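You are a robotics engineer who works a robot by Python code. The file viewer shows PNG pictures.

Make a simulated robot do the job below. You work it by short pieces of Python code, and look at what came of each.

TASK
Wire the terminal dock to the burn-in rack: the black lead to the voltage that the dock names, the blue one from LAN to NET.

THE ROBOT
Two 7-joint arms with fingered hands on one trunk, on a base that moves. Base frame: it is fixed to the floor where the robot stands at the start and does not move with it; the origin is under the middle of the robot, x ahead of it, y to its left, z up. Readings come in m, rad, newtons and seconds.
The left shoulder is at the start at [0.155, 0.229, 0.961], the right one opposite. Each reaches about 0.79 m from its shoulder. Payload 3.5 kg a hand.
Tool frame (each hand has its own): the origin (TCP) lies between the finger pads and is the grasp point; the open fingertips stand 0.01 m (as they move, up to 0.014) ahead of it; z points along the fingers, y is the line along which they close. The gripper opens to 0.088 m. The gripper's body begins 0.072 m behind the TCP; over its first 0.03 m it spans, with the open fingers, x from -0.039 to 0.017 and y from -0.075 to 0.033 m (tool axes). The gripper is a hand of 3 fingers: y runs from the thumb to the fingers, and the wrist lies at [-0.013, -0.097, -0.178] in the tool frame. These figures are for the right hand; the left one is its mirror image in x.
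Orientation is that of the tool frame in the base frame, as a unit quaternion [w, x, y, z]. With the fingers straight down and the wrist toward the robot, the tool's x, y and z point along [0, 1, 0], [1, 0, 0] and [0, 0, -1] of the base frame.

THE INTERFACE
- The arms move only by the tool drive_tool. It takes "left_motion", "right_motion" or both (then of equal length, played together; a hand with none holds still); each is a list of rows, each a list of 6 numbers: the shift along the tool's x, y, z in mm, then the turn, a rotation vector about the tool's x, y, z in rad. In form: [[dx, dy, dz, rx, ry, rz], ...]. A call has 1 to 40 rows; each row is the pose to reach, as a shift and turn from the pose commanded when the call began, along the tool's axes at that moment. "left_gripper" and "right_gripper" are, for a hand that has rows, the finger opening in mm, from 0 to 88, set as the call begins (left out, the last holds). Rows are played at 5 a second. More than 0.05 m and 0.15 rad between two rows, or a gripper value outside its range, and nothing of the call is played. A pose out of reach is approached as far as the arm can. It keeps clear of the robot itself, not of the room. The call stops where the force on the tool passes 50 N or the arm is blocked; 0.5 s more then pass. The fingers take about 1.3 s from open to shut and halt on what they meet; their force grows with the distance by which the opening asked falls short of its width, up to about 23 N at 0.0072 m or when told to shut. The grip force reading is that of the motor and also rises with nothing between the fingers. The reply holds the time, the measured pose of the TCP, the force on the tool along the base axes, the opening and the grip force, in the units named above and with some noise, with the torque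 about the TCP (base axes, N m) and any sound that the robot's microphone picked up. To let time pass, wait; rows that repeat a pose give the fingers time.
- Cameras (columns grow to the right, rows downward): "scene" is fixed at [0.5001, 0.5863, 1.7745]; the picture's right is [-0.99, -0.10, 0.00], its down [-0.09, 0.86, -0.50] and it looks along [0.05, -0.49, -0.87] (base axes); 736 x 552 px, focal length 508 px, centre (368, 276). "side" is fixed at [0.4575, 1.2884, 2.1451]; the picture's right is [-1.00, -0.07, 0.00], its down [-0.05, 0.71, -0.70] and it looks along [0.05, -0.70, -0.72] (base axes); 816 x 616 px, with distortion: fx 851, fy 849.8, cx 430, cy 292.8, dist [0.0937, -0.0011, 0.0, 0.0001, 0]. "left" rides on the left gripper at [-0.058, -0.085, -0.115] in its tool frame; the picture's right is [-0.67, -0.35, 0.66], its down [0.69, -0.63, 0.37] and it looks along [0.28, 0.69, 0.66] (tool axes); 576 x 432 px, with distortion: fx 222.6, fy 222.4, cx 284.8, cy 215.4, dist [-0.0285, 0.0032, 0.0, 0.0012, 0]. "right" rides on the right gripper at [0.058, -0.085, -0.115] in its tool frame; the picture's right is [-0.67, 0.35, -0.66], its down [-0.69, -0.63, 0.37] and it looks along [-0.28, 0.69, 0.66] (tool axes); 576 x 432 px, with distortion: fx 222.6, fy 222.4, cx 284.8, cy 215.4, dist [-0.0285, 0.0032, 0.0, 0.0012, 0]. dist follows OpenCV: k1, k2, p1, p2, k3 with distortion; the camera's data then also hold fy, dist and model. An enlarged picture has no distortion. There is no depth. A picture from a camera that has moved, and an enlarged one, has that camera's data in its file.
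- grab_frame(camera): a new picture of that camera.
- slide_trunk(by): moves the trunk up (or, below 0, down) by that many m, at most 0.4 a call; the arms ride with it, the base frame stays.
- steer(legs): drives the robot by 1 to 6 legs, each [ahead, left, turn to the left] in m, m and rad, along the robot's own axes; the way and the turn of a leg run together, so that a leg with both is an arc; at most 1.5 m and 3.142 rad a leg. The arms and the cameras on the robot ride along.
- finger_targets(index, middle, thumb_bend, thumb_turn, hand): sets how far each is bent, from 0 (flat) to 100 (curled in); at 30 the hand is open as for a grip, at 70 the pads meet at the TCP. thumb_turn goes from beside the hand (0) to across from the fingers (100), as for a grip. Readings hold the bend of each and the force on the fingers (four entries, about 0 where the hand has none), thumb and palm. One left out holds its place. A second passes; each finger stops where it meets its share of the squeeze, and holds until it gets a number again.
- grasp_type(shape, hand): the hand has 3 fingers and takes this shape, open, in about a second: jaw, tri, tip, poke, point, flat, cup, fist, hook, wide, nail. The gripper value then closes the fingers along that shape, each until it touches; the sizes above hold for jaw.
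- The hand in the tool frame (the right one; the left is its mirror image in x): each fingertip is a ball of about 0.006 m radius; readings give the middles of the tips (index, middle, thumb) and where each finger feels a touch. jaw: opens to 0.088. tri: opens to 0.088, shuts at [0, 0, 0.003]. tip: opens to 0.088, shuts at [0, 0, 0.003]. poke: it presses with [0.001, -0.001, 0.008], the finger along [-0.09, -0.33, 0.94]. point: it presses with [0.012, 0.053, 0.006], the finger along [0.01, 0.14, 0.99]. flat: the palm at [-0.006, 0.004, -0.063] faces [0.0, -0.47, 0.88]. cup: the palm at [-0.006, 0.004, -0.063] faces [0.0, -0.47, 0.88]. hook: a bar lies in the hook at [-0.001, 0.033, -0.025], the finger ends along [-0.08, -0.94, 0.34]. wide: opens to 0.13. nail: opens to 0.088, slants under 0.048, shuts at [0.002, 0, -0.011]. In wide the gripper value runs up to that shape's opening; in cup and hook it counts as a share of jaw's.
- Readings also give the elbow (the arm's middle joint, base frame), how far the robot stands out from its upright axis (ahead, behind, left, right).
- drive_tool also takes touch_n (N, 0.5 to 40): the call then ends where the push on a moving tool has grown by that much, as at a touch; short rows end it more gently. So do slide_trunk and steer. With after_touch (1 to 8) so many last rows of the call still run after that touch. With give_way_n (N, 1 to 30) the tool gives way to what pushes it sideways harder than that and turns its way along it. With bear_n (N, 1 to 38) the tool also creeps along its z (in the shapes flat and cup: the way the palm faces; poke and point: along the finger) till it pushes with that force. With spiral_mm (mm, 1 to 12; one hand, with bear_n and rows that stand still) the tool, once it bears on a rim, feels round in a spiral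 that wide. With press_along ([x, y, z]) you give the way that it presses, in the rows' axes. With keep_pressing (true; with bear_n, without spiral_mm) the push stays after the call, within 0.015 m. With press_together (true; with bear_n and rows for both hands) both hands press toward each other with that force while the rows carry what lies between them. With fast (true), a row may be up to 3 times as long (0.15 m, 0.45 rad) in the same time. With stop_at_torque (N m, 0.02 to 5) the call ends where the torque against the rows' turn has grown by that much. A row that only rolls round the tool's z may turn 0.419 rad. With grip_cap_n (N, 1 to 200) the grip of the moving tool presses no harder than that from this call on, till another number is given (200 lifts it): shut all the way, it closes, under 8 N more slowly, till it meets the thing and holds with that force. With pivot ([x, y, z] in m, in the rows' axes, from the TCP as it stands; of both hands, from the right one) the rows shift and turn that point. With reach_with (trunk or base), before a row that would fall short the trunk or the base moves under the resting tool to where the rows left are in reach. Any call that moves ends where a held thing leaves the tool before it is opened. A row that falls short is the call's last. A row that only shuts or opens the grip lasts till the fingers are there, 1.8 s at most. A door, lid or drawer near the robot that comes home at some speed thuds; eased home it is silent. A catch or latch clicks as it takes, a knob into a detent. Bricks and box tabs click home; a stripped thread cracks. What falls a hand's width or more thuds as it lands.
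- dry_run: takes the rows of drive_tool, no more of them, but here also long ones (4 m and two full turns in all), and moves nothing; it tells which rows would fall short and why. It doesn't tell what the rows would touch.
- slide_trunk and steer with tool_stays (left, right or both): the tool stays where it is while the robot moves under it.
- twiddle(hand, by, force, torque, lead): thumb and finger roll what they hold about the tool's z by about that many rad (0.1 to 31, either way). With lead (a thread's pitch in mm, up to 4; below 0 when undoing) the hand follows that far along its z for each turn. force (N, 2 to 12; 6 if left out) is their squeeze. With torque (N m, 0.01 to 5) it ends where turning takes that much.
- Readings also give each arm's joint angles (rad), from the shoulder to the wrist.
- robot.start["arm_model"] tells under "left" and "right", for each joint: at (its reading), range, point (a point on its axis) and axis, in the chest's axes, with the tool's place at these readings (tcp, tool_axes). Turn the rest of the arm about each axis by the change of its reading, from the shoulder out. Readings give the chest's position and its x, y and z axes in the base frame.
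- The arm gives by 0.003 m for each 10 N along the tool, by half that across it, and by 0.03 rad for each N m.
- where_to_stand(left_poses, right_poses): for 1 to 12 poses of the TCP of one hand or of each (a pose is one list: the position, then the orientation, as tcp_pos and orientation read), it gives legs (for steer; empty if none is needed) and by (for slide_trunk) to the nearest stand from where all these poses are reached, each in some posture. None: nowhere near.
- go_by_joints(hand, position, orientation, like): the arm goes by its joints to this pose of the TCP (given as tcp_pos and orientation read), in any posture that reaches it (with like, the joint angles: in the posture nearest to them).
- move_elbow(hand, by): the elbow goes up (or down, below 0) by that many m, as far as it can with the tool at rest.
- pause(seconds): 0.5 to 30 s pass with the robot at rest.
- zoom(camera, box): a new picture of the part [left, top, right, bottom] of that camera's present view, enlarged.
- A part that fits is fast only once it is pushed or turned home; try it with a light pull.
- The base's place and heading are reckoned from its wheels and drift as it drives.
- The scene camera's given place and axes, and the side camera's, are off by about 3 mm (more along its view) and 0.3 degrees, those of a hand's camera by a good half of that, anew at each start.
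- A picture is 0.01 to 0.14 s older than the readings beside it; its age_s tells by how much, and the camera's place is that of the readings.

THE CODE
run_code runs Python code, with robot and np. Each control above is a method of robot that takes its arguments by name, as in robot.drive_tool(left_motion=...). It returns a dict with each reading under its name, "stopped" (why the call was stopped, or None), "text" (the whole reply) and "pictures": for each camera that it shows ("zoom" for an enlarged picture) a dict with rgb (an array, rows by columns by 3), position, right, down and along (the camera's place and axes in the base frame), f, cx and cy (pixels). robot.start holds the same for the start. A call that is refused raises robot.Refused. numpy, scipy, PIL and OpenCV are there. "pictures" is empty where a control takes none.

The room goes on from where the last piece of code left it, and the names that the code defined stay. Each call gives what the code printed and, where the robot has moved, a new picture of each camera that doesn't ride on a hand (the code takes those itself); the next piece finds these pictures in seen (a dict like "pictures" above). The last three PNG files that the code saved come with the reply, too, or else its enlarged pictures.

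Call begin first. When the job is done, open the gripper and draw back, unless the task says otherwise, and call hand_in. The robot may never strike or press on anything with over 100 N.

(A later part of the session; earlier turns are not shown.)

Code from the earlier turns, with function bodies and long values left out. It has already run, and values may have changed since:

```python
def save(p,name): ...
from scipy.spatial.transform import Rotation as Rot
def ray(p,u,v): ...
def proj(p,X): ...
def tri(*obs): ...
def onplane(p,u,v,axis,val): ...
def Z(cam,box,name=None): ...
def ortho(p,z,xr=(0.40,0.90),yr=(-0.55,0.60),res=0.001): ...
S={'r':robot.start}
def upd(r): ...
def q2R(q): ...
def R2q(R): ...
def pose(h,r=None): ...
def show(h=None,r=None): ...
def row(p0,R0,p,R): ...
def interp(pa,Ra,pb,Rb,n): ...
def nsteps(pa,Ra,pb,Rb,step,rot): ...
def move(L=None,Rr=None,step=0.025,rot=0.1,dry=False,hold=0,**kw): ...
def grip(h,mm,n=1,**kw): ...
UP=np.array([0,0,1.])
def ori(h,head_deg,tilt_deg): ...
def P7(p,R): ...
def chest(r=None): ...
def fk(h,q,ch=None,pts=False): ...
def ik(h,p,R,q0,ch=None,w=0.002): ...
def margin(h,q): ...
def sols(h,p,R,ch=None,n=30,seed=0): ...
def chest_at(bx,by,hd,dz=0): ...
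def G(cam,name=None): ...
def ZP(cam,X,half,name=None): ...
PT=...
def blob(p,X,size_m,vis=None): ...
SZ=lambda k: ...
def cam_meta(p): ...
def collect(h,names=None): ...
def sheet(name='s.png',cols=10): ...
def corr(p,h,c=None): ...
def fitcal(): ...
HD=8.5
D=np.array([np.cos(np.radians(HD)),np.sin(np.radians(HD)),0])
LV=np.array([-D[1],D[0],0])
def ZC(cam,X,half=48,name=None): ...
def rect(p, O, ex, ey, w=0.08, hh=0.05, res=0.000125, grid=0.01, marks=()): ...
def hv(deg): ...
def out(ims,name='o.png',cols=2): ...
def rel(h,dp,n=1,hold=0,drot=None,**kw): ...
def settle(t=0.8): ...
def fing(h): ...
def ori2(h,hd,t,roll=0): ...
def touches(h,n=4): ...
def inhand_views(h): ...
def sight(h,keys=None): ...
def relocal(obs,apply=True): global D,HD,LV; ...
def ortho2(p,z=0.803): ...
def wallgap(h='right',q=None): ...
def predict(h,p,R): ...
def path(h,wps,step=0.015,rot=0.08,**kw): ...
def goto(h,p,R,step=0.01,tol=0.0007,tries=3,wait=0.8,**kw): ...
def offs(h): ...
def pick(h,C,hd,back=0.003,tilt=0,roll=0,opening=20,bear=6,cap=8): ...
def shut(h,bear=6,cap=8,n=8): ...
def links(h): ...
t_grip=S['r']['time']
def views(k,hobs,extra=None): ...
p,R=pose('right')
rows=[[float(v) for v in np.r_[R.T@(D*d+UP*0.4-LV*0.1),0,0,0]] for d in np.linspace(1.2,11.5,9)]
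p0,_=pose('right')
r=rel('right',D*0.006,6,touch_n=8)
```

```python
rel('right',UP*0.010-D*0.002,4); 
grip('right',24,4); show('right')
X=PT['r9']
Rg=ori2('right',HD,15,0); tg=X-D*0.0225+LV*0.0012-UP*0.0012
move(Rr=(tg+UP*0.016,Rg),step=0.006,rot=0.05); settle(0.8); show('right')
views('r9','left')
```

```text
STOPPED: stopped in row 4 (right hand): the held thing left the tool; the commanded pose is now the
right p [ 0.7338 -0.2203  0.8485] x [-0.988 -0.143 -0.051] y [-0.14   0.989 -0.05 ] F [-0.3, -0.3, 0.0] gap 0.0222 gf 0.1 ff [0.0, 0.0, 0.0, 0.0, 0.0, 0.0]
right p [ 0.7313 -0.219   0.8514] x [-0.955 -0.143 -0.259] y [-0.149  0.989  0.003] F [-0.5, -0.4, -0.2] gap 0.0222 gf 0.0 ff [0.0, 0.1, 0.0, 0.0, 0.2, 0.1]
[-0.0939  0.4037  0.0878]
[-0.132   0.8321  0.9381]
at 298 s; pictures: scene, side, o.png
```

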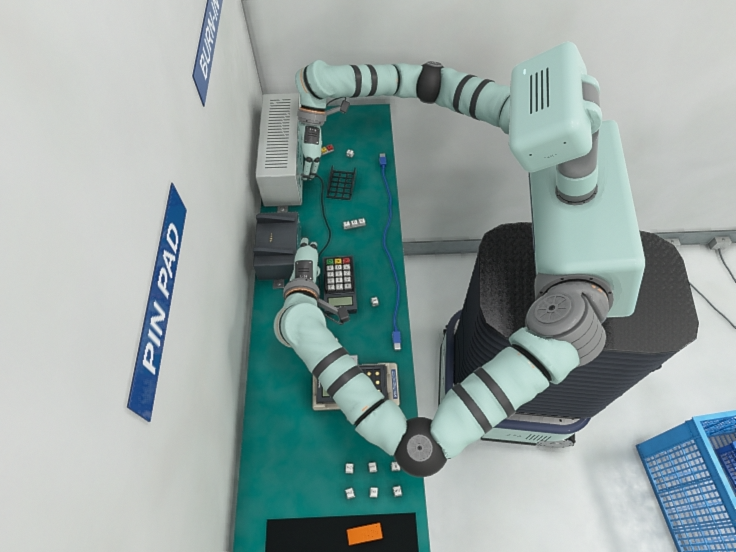

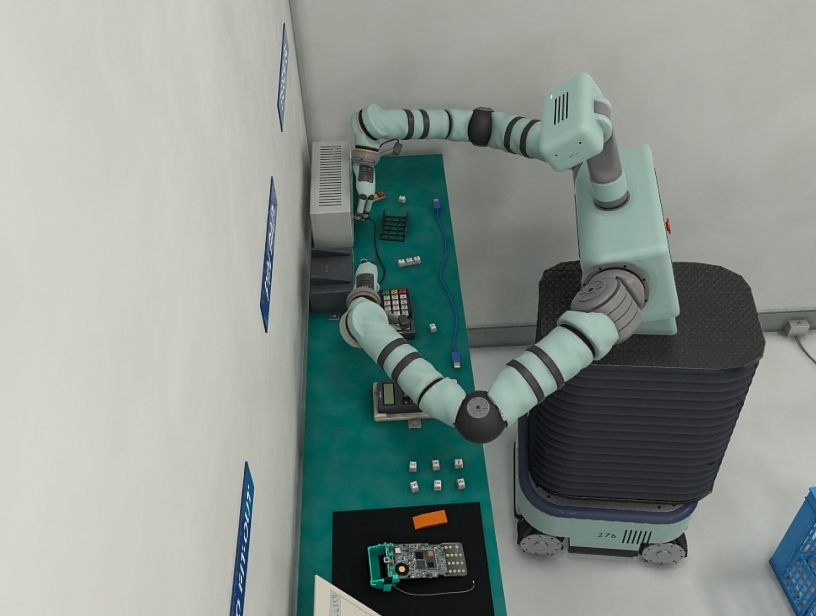

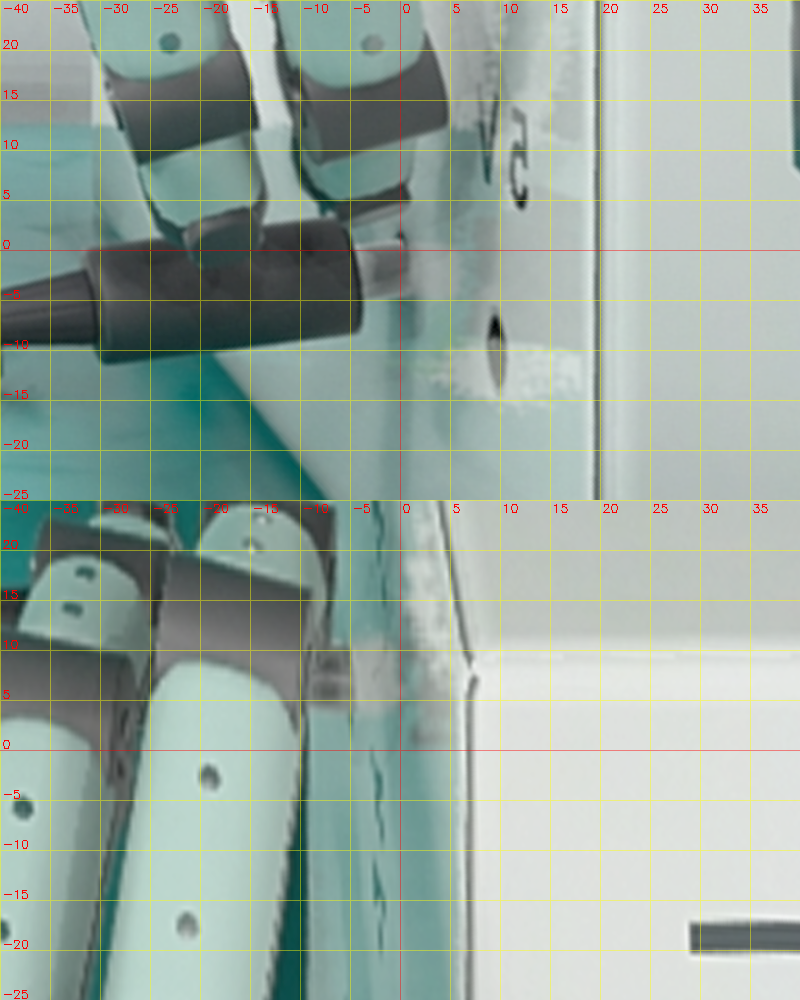

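```python
tg=X-D*0.0228+LV*0.0014-UP*0.0006
goto('right',tg,Rg,step=0.004,tol=0.0006,tries=3,touch_n=2); show('right'); fing('right'); print((pose('right')[0]-X)@np.stack([D,LV,UP],1)*1000)
views('r9','left','right')
```

```text
right p [ 0.7288 -0.2198  0.8352] x [-0.956 -0.142 -0.257] y [-0.147  0.989  0.003] F [0.6, -0.1, -0.2] gap 0.0222 gf 0.0 ff [0.0, 0.0, 0.0, 0.0, 0.1, 0.0]
  tips [[0.0049, 0.0179, 0.0031], [-0.0102, 0.0179, 0.0034], [0.0002, -0.0188, 0.0024]] gap 0.0222 gf 0.0 ff [0.0, 0.0, 0.0, 0.0, 0.1, 0.0] meanF [0.02, 0.16, 0.19]
[-23.5292   1.2597  -1.2464]
own [-0.1071 -0.0856  0.097 ]
[-0.0939  0.4037  0.0878]
[-0.132   0.8321  0.9381]
at 302 s; pictures: scene, side, o.png
```

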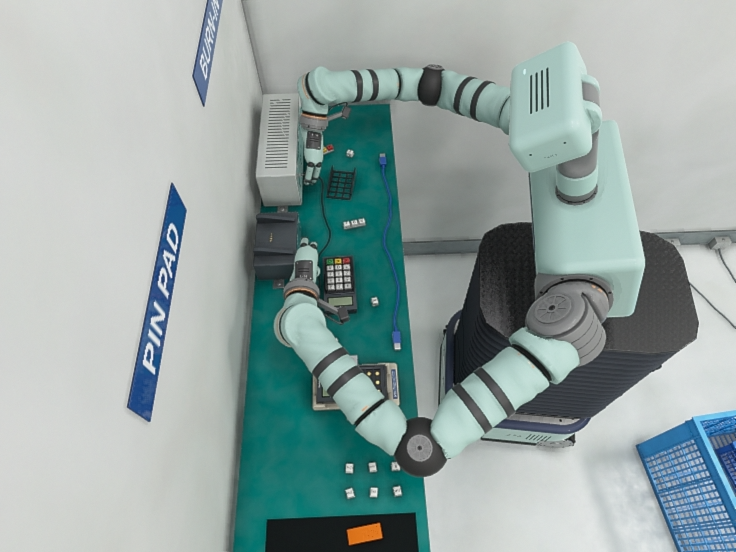

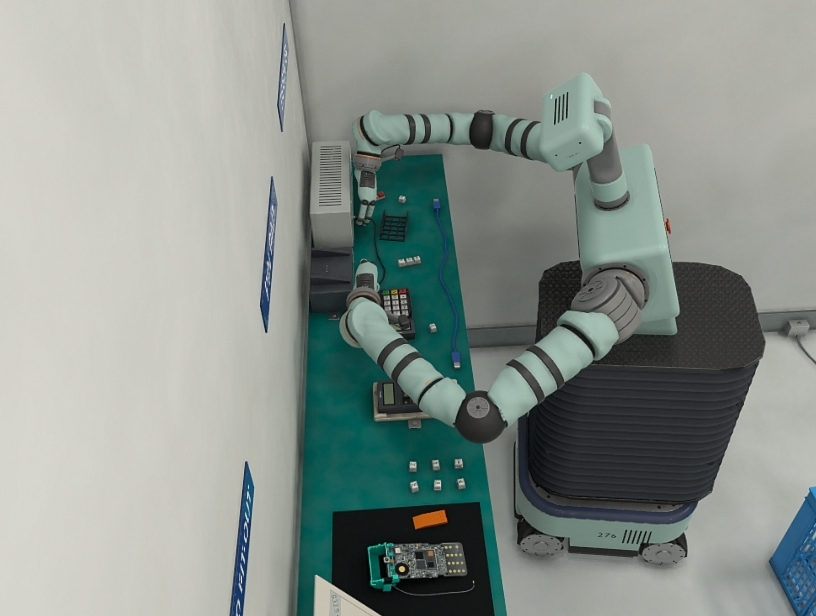

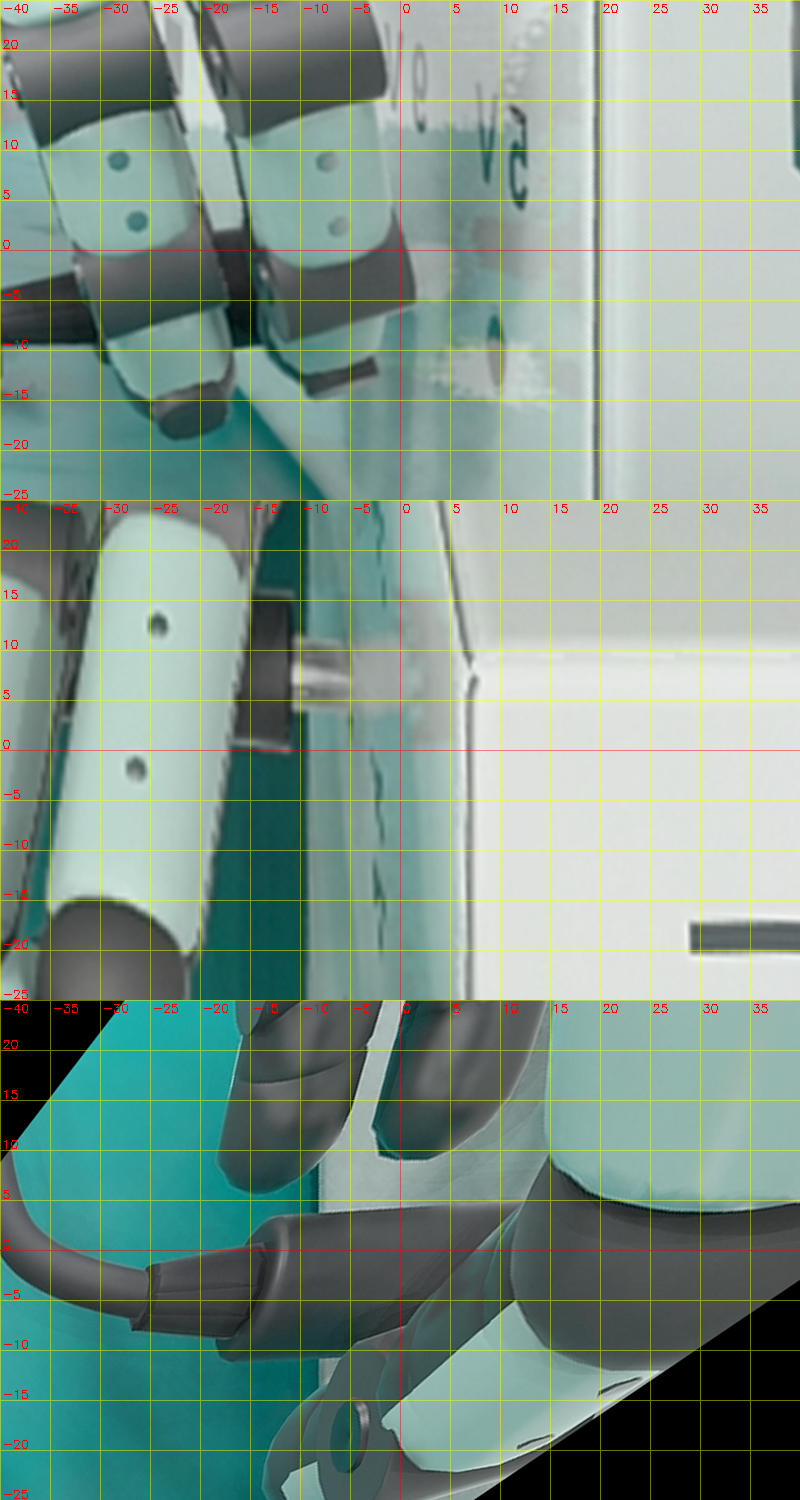

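```python
rel('right',UP*0.0007+D*0.0004,1,hold=1)
grip('right',0,4,grip_cap_n=12); show('right'); fing('right'); offs('right')
def pivot_move(h,P,rotvec,dp=(0,0,0),n=4,**kw):
    p,R=pose(h); rows=[]
    for t in np.linspace(0,1,n+1)[1:]:
        Q=Rot.from_rotvec(np.array(rotvec)*t).as_matrix(); rows.append(row(p,R,P+Q@(p-P)+np.array(dp)*t,Q@R))
    r=upd(robot.drive_tool(**{h+'_motion':rows},**kw))
    if r['stopped']: print('STOPPED:',r['stopped'][:90])
    return r
pivot_move('right',X,LV*np.radians(6.5),n=4); settle(0.5); show('right'); offs('right'); print((pose('right')[0]-X)@np.stack([D,LV,UP],1)*1000)
views('r9','left','right')
```

```text
right p [ 0.7303 -0.2181  0.8361] x [-0.956 -0.142 -0.257] y [-0.147  0.989  0.003] F [1.4, -0.1, 0.2] gap 0.0041 gf 11.8 ff [7.9, 3.9, 0.1, 0.0, 12.6, 0.0]
  tips [[0.0065, 0.0073, 0.0044], [-0.009, 0.0063, 0.0041], [0.0, -0.0115, 0.0022]] gap 0.0041 gf 11.8 ff [7.9, 3.9, 0.1, 0.0, 12.6, 0.0] meanF [0.14, -0.18, 0.12]
   [[-0.2, -4.1, -1.3], [-0.1, -3.6, -0.2], [0.9, 3.4, -0.6]] gf 11.8 [7.9, 3.9, 0.1, 0.0, 12.6, 0.0]
right p [ 0.7293 -0.2186  0.8386] x [-0.978 -0.142 -0.154] y [-0.144  0.99   0.001] F [1.9, -1.0, 0.9] gap 0.0039 gf 12.4 ff [7.9, 3.5, 0.0, 0.0, 12.6, 0.0]
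   [[0.1, -3.0, -1.6], [-0.3, -2.9, -0.1], [0.7, 2.9, 0.9]] gf 12.4 [7.9, 3.5, 0.0, 0.0, 12.6, 0.0]
[-22.8592   2.3738   2.1536]
own [-0.0949 -0.0846  0.1089]
[-0.0938  0.4035  0.0878]
[-0.132   0.8321  0.9381]
at 306 s; pictures: scene, side, o.png
```

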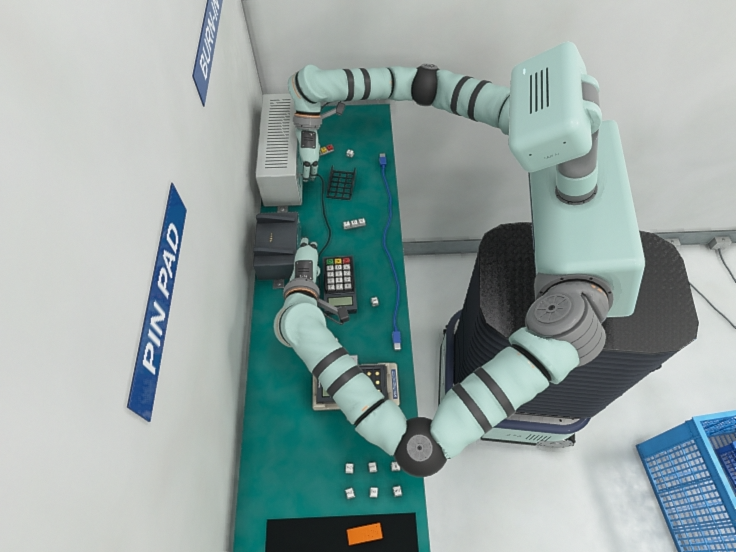

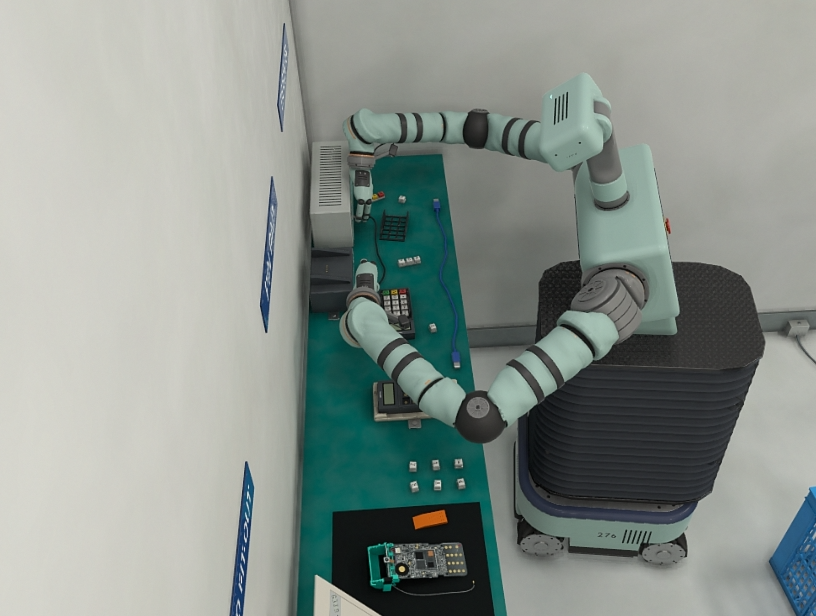

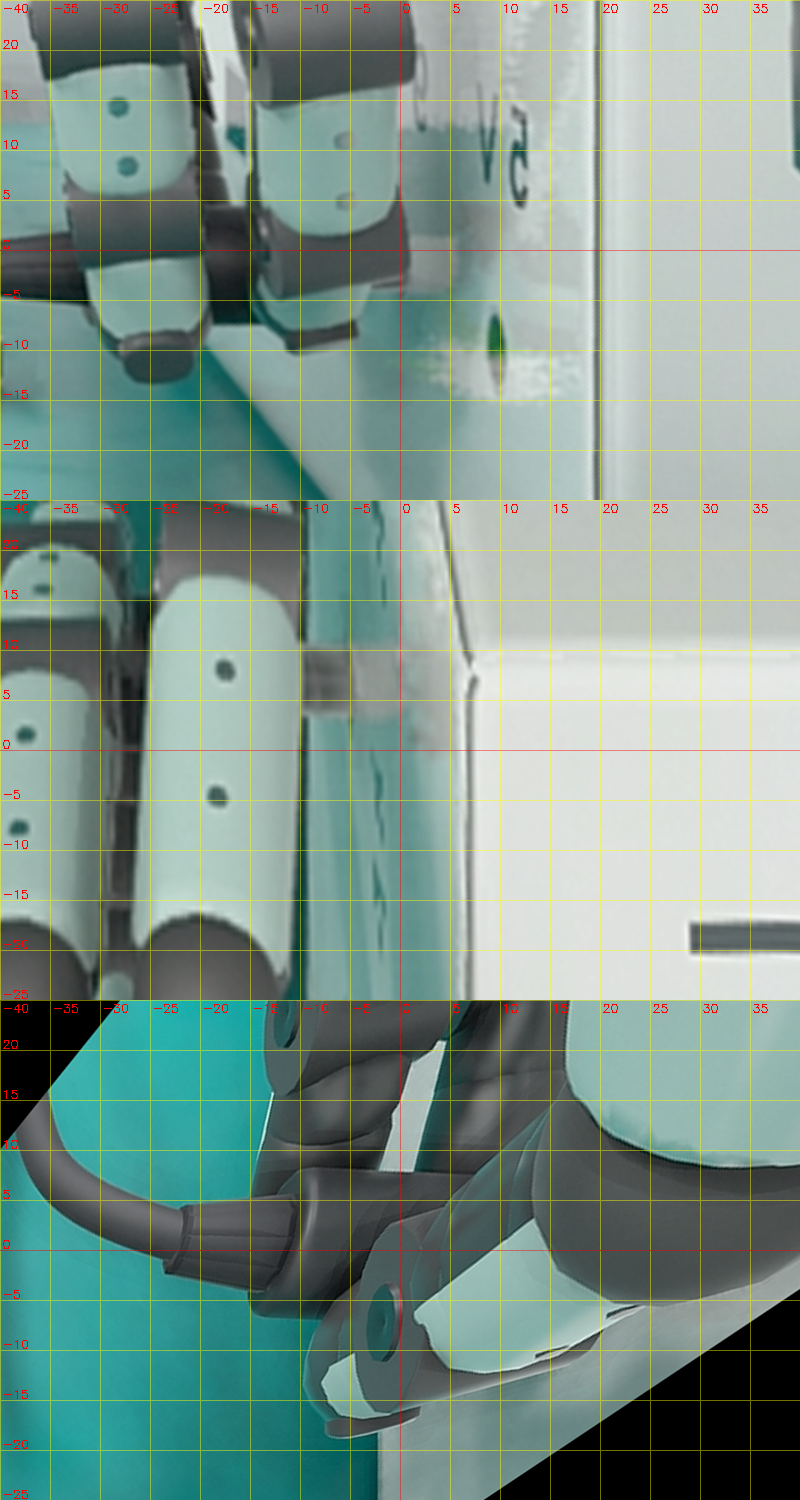

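```python
p0,_=pose('right')
def rep(h,p0):
    r=S['r']; print('moved',(pose(h)[0]-p0)@np.stack([D,LV,UP],1)*1000,'F(D,L,U)',np.array(r[h+'_ft_force'])@np.stack([D,LV,UP],1),'M',r[h+'_moment']); offs(h)
    t=r['text'].split('chest axes')[1].split('\n',1); print('  |',t[1].replace('\n',' | ') if len(t)>1 else '')
r=rel('right',D*0.0045-UP*0.0004-LV*0.0003,6,touch_n=14,grip_cap_n=15); rep('right',p0)
r=rel('right',D*0.003-UP*0.0004,5,touch_n=10); rep('right',p0)
views('r9','left','right')
```

```text
moved [ 4.4618  1.4636 -0.4   ] F(D,L,U) [-5.5949  1.1299  0.5   ] M [-0.03, 0.02, -0.02]
   [[-0.4, -4.3, -1.4], [0.5, -4.4, 0.6], [-0.4, 3.1, -0.4]] gf 15.2 [10.5, 5.8, 0.0, 0.1, 15.0, 0.0]
  | stops so far: 2
moved [ 5.8333 -1.5694  0.7   ] F(D,L,U) [-8.4223 -1.5861  1.5   ] M [-0.02, 0.05, -0.05]
   [[-0.4, -3.8, -0.8], [0.3, -5.1, 0.1], [-0.6, 3.5, 0.2]] gf 14.8 [10.3, 5.1, 0.0, 0.0, 16.5, 0.2]
  | stops so far: 2
own [-0.0888 -0.0862  0.1097]
[-0.0947  0.4034  0.0882]
[-0.132   0.8321  0.9381]
at 309 s; pictures: scene, side, o.png
```

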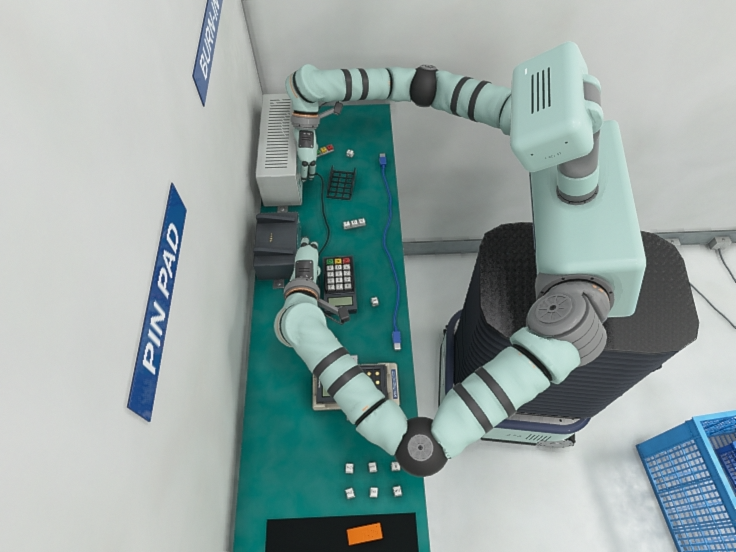

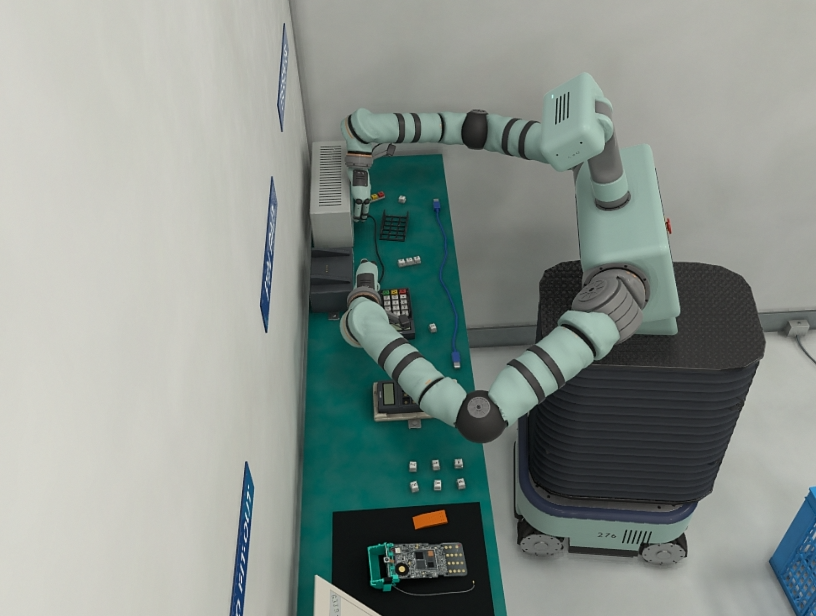

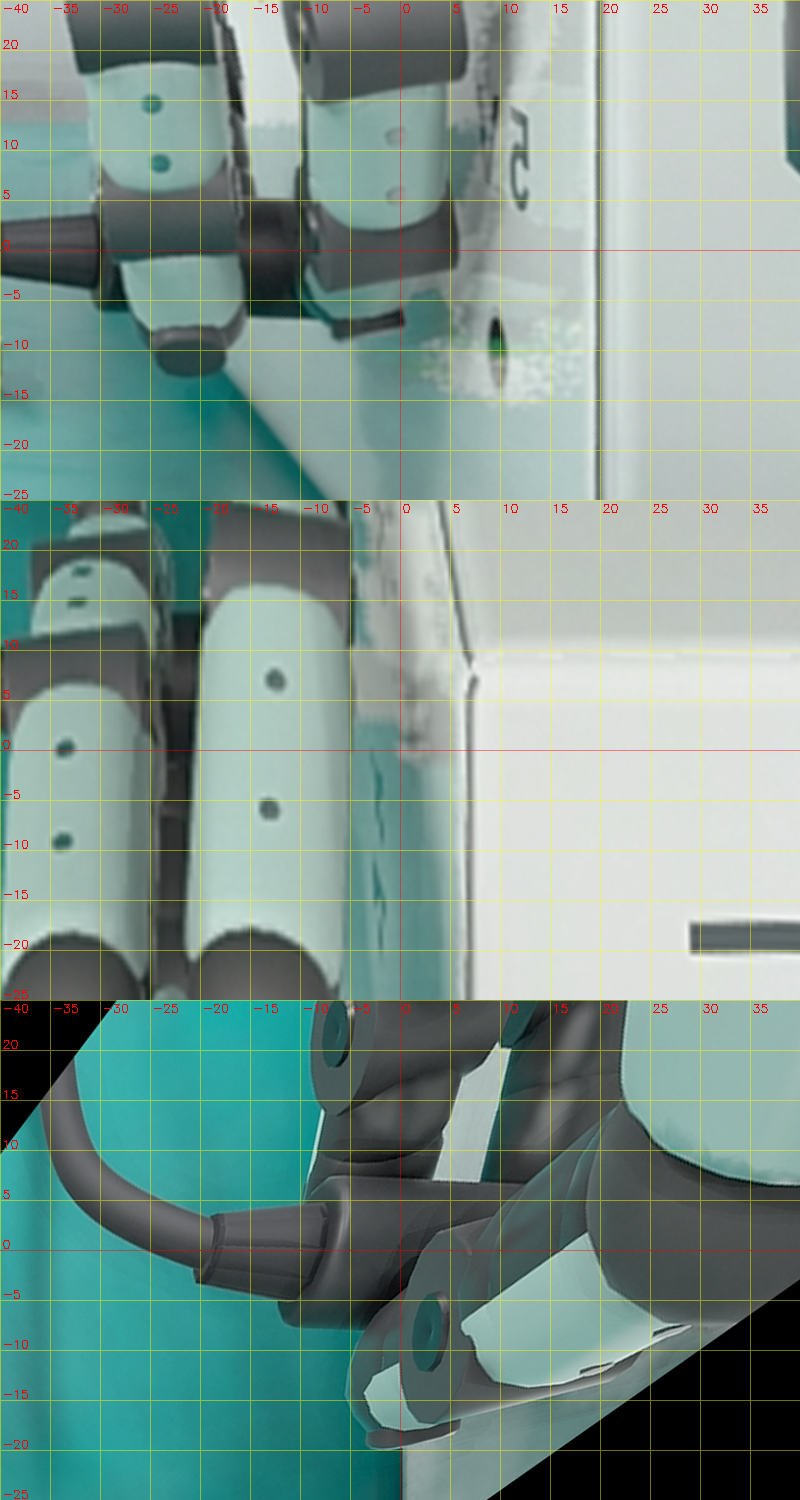

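```python
rel('right',-D*0.002,2); 
grip('right',24,4); show('right')
rel('right',UP*0.03-D*0.008,5); 
rel('right',UP*0.04-D*0.03,4)
settle(1.0)
views('r9','left','right')
upd(robot.grasp_type(shape='tip',hand='right')); grip('right',22,4); show('right'); fing('right')
```

```text
right p [ 0.7348 -0.2192  0.8397] x [-0.977 -0.144 -0.154] y [-0.146  0.989  0.001] F [0.1, 0.5, 0.2] gap 0.0233 gf 0.0 ff [0.0, 0.0, 0.0, 0.0, 0.1, 0.0]
own [-0.1296 -0.0857  0.1792]
[-0.0939  0.4036  0.0878]
[-0.132   0.8321  0.9381]
right p [ 0.6965 -0.2252  0.907 ] x [-0.978 -0.144 -0.152] y [-0.146  0.989  0.001] F [-0.1, -0.3, -0.4] gap 0.0195 gf 0.0 ff [0.0, 0.0, 0.1, 0.0, 0.1, 0.1]
  tips [[0.0001, 0.0172, 0.0036], [-0.0071, -0.0029, -0.0389], [-0.0003, -0.0173, 0.002]] gap 0.0195 gf 0.0 ff [0.0, 0.0, 0.1, 0.0, 0.1, 0.1] meanF [0.0, -0.01, -0.01]
at 319 s; pictures: scene, side, o.png
```

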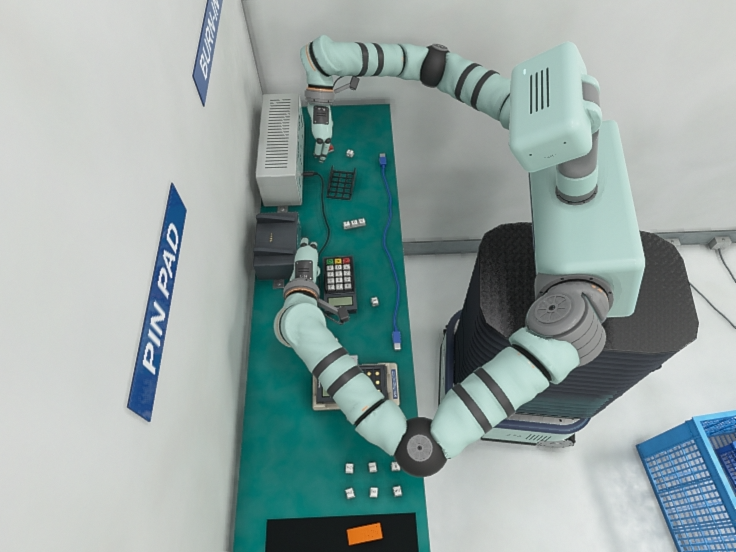

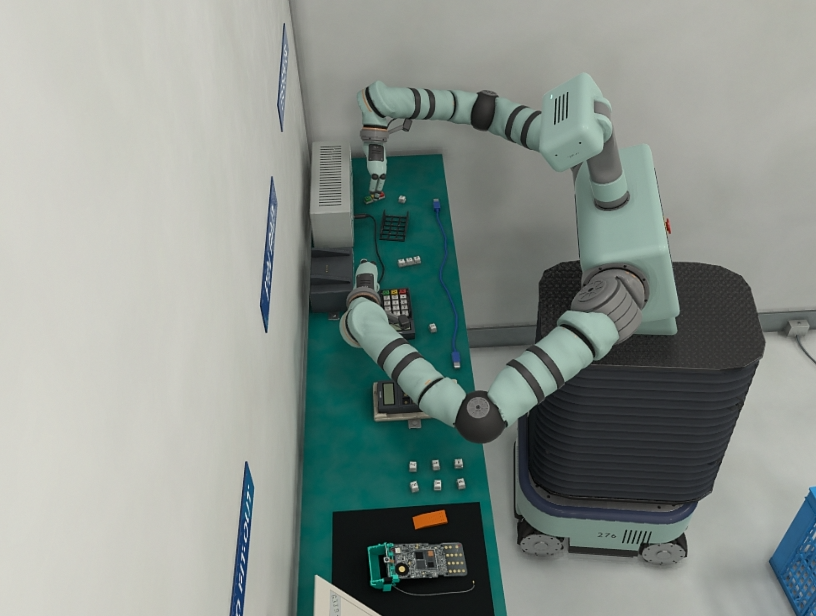

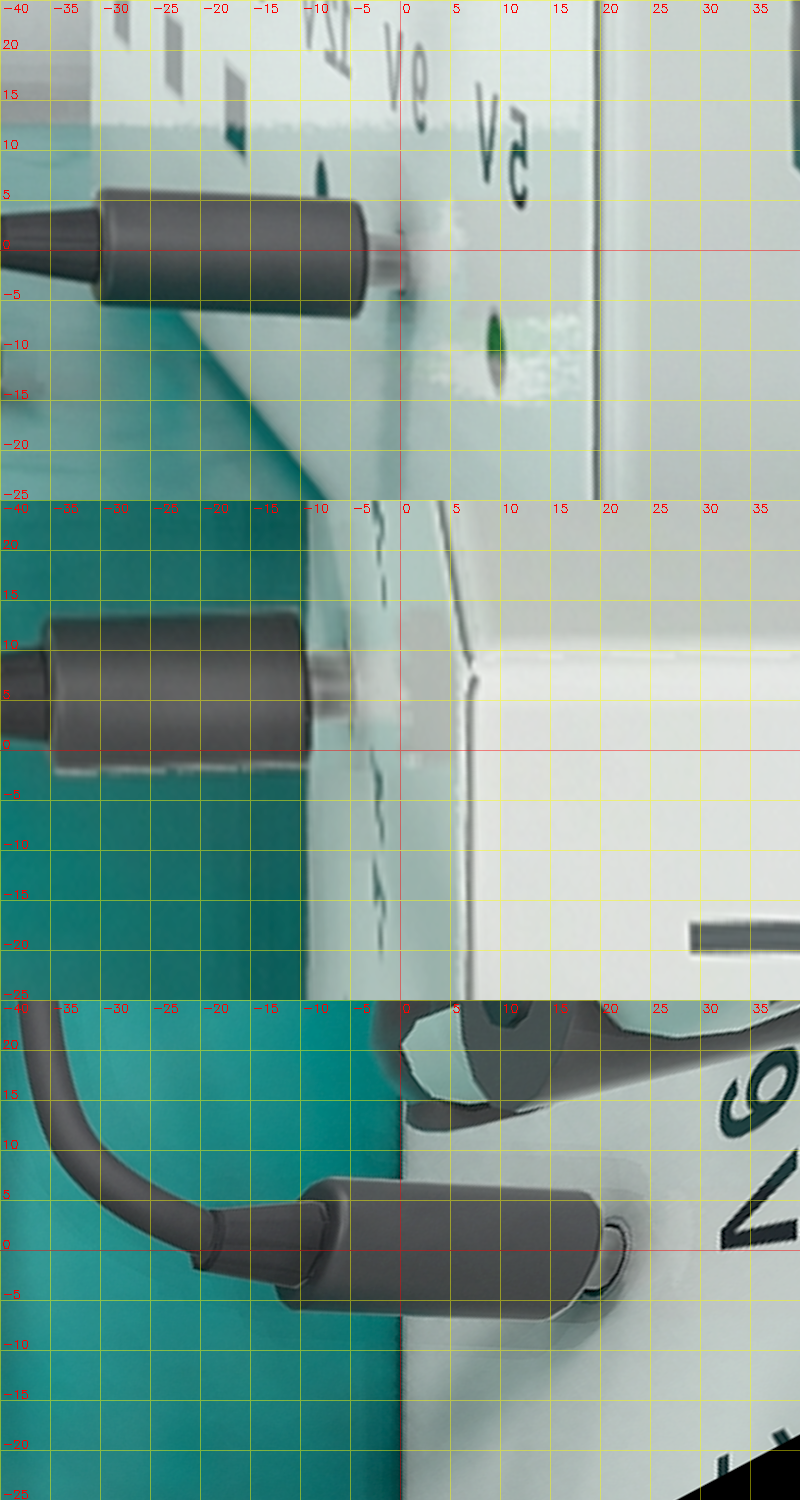

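```python
Rp=ori2('right',HD,20,0)
tg=X-D*0.0385+LV*0.0010+UP*0.0040
move(Rr=(tg+UP*0.03-D*0.003,Rp),step=0.012); settle(0.6)
goto('right',tg,Rp,step=0.005,tol=0.0007,tries=3,touch_n=2); show('right'); fing('right'); print((pose('right')[0]-X)@np.stack([D,LV,UP],1)*1000)
def views2(k,hobs,own,c=-0.02,scene=True):
    X=PT[k]; a2=ZC(hobs,X+D*c,48); 
    ims=[rect(a2,X+D*c,D,UP,w=0.08,hh=0.044,res=0.0001,grid=0.005)]
    if scene: ims.append(rect(ZC('scene',X+D*c,61),X+D*c,D,LV,w=0.08,hh=0.044,res=0.0001,grid=0.005))
    a1=ZC(own,X+D*(c-0.005),60); ims.append(rect(a1,X+D*c,D,LV,w=0.08,hh=0.044,res=0.0001,grid=0.005))
    out(ims,cols=1)
views2('r9','left','right')
```

```text
right p [ 0.7137 -0.2226  0.8402] x [-0.929 -0.134 -0.346] y [-0.145  0.989  0.007] F [0.7, 0.8, -0.1] gap 0.0199 gf 0.2 ff [0.0, 0.0, 0.0, 0.0, 0.1, 0.0]
  tips [[0.0001, 0.0172, 0.0036], [-0.0071, -0.0029, -0.0389], [-0.0003, -0.0173, 0.002]] gap 0.0199 gf 0.2 ff [0.0, 0.0, 0.0, 0.0, 0.1, 0.0] meanF [0.25, -0.03, 0.29]
[-38.8763   0.6967   3.7536]
at 325 s; pictures: scene, side, o.png
```

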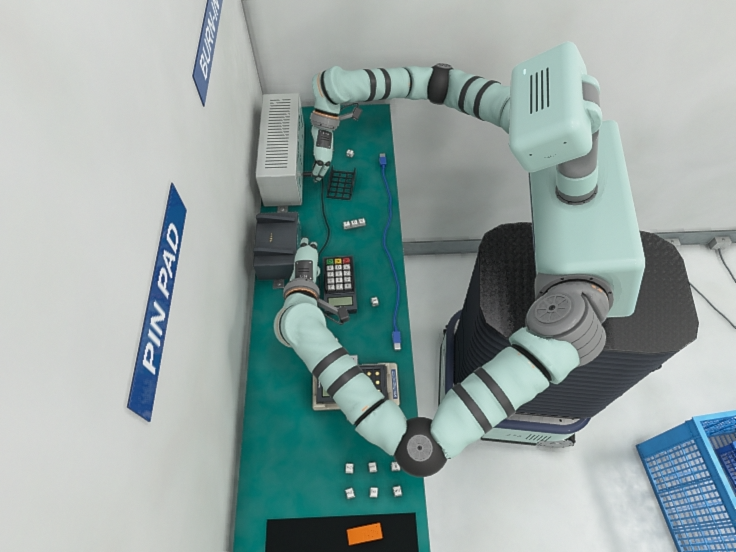

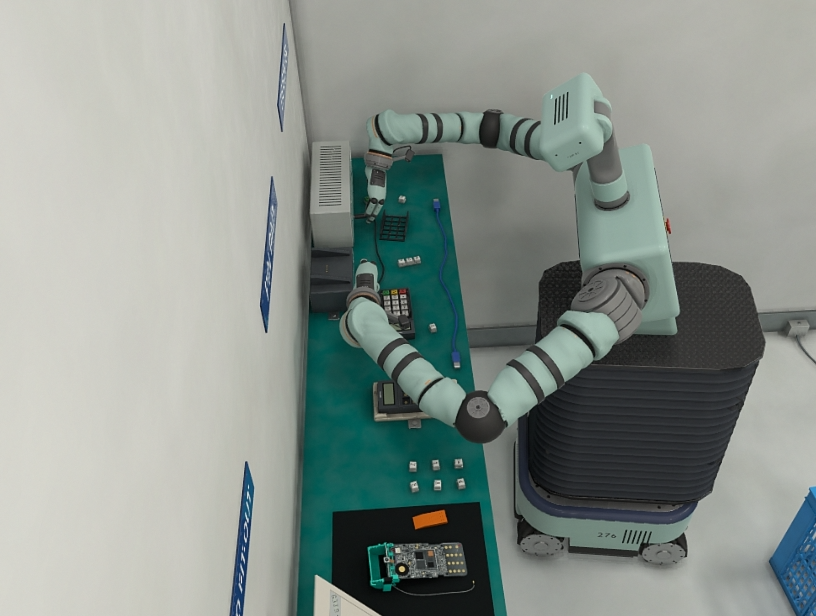

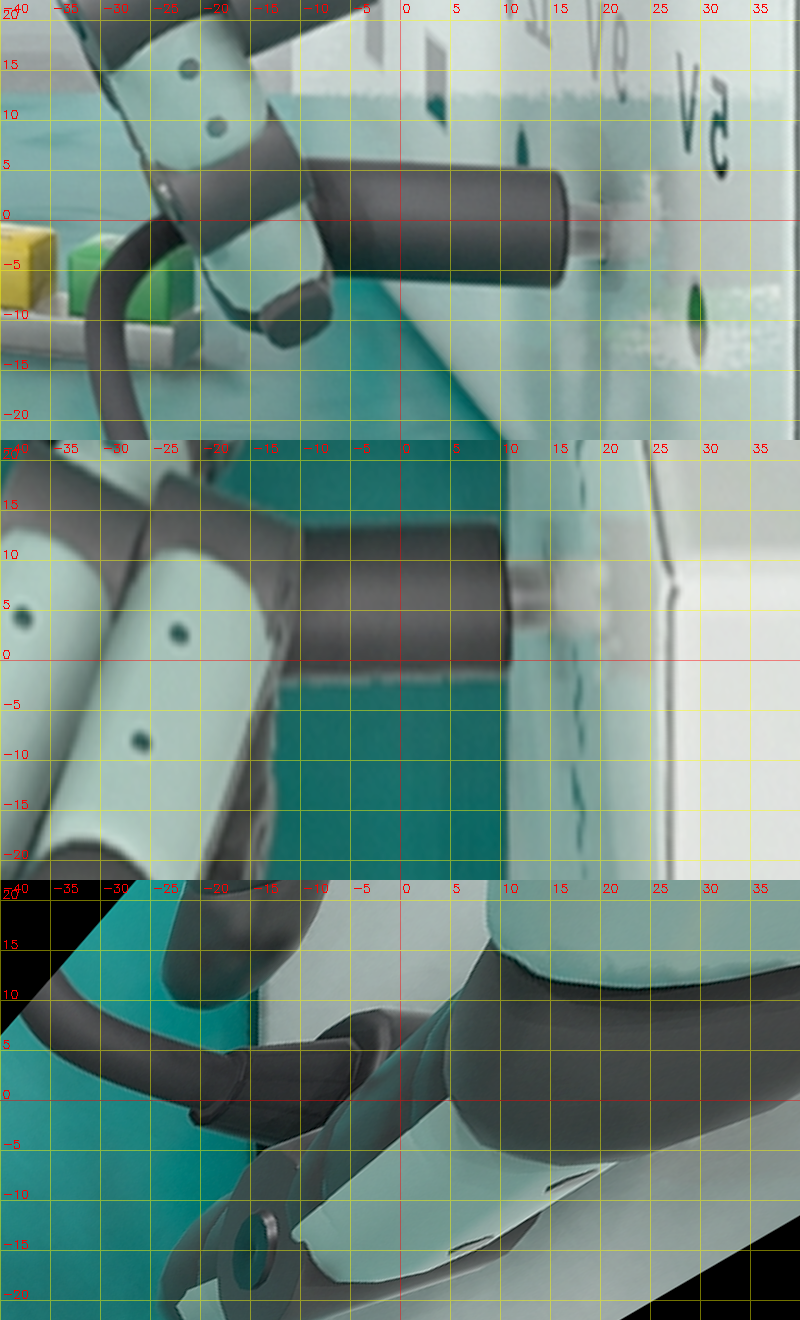

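```python
grip('right',0,4,grip_cap_n=12); p0,_=pose('right'); fing('right'); rep('right',p0)
r=rel('right',D*0.005-UP*0.0012,6,touch_n=15); rep('right',p0)
views2('r9','left','right',scene=False)
```

```text
tips [[0.0018, 0.0017, 0.0031], [-0.0071, -0.0032, -0.0469], [0.0001, -0.01, 0.0034]] gap 0.0002 gf 12.3 ff [10.1, 0.1, 0.0, 0.1, 11.9, 0.0] meanF [0.0, -0.23, -0.03]
moved [0. 0. 0.] F(D,L,U) [ 1.9639 -0.3912 -0.3   ] M [0.04, -0.02, 0.01]
   [[-1.0, -2.1, -1.9], None, [-1.0, 3.3, -2.1]] gf 12.3 [10.1, 0.1, 0.0, 0.1, 11.9, 0.0]
  | stops so far: 2
moved [ 3.1983  0.4373 -2.    ] F(D,L,U) [-8.8258 -0.2123  0.4   ] M [0.0, 0.03, -0.02]
   [[0.4, -1.3, -2.8], None, [-0.2, 2.5, -1.4]] gf 11.8 [12.3, 0.0, 0.0, 0.0, 12.1, 0.1]
  | stops so far: 2
at 328 s; pictures: scene, side, o.png
```

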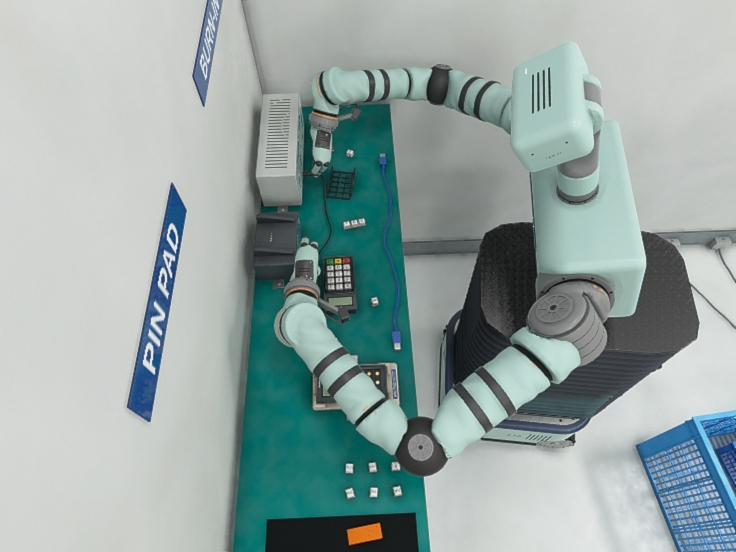

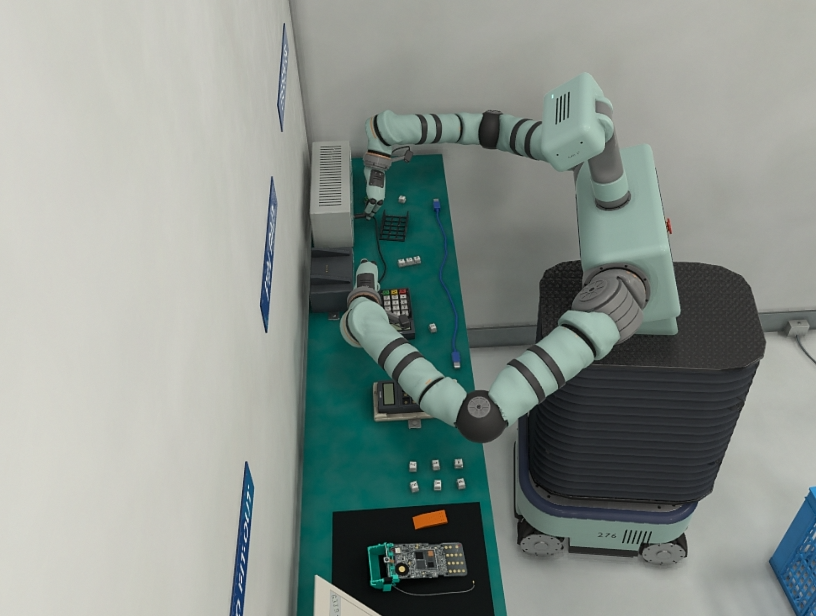

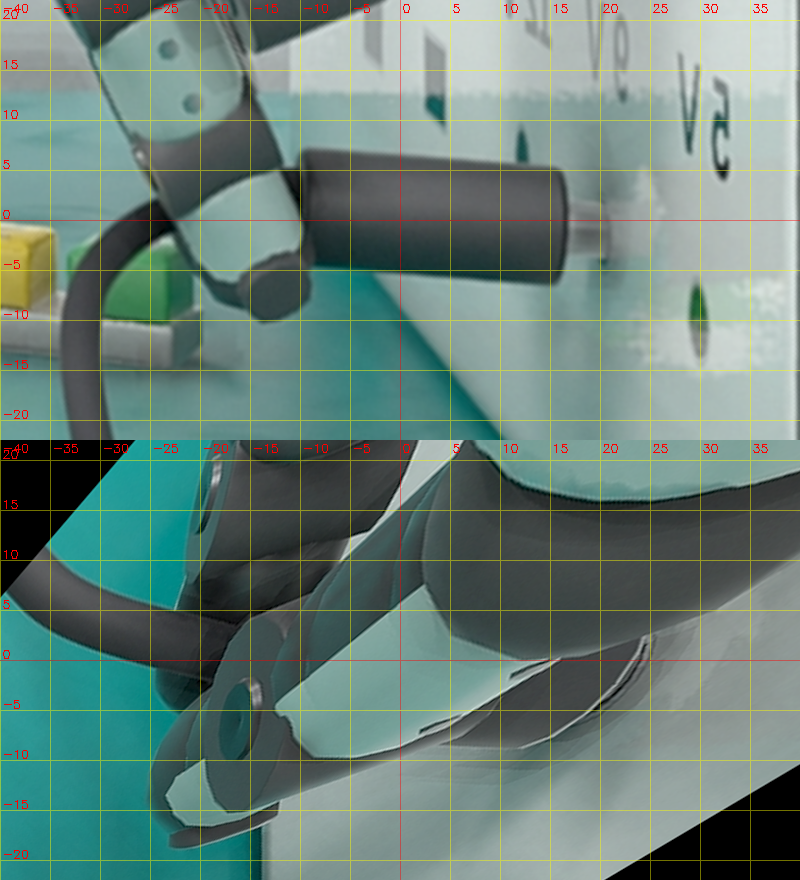

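```python
r=rel('right',-UP*0.002,3); rep('right',p0)
r=rel('right',D*0.004-UP*0.0005,6,touch_n=9); rep('right',p0)
views2('r9','left','right',scene=True)
```

```text
moved [ 3.3635 -0.4969 -2.8   ] F(D,L,U) [-8.1041 -0.1168 -0.1   ] M [0.01, 0.01, -0.01]
   [[0.3, -1.4, -3.7], None, [-0.9, 1.6, -2.6]] gf 12.3 [12.1, 0.1, 0.0, 0.0, 11.7, 0.0]
  | stops so far: 2
moved [ 6.5662 -2.0821 -3.8   ] F(D,L,U) [-9.8994  0.0474 -0.9   ] M [0.01, -0.02, -0.01]
   [[0.7, -1.5, -5.4], None, [-0.9, 1.4, -3.7]] gf 12.8 [12.8, 0.0, 0.0, 0.0, 11.7, 0.0]
  | stops so far: 2
at 331 s; pictures: scene, side, o.png
```

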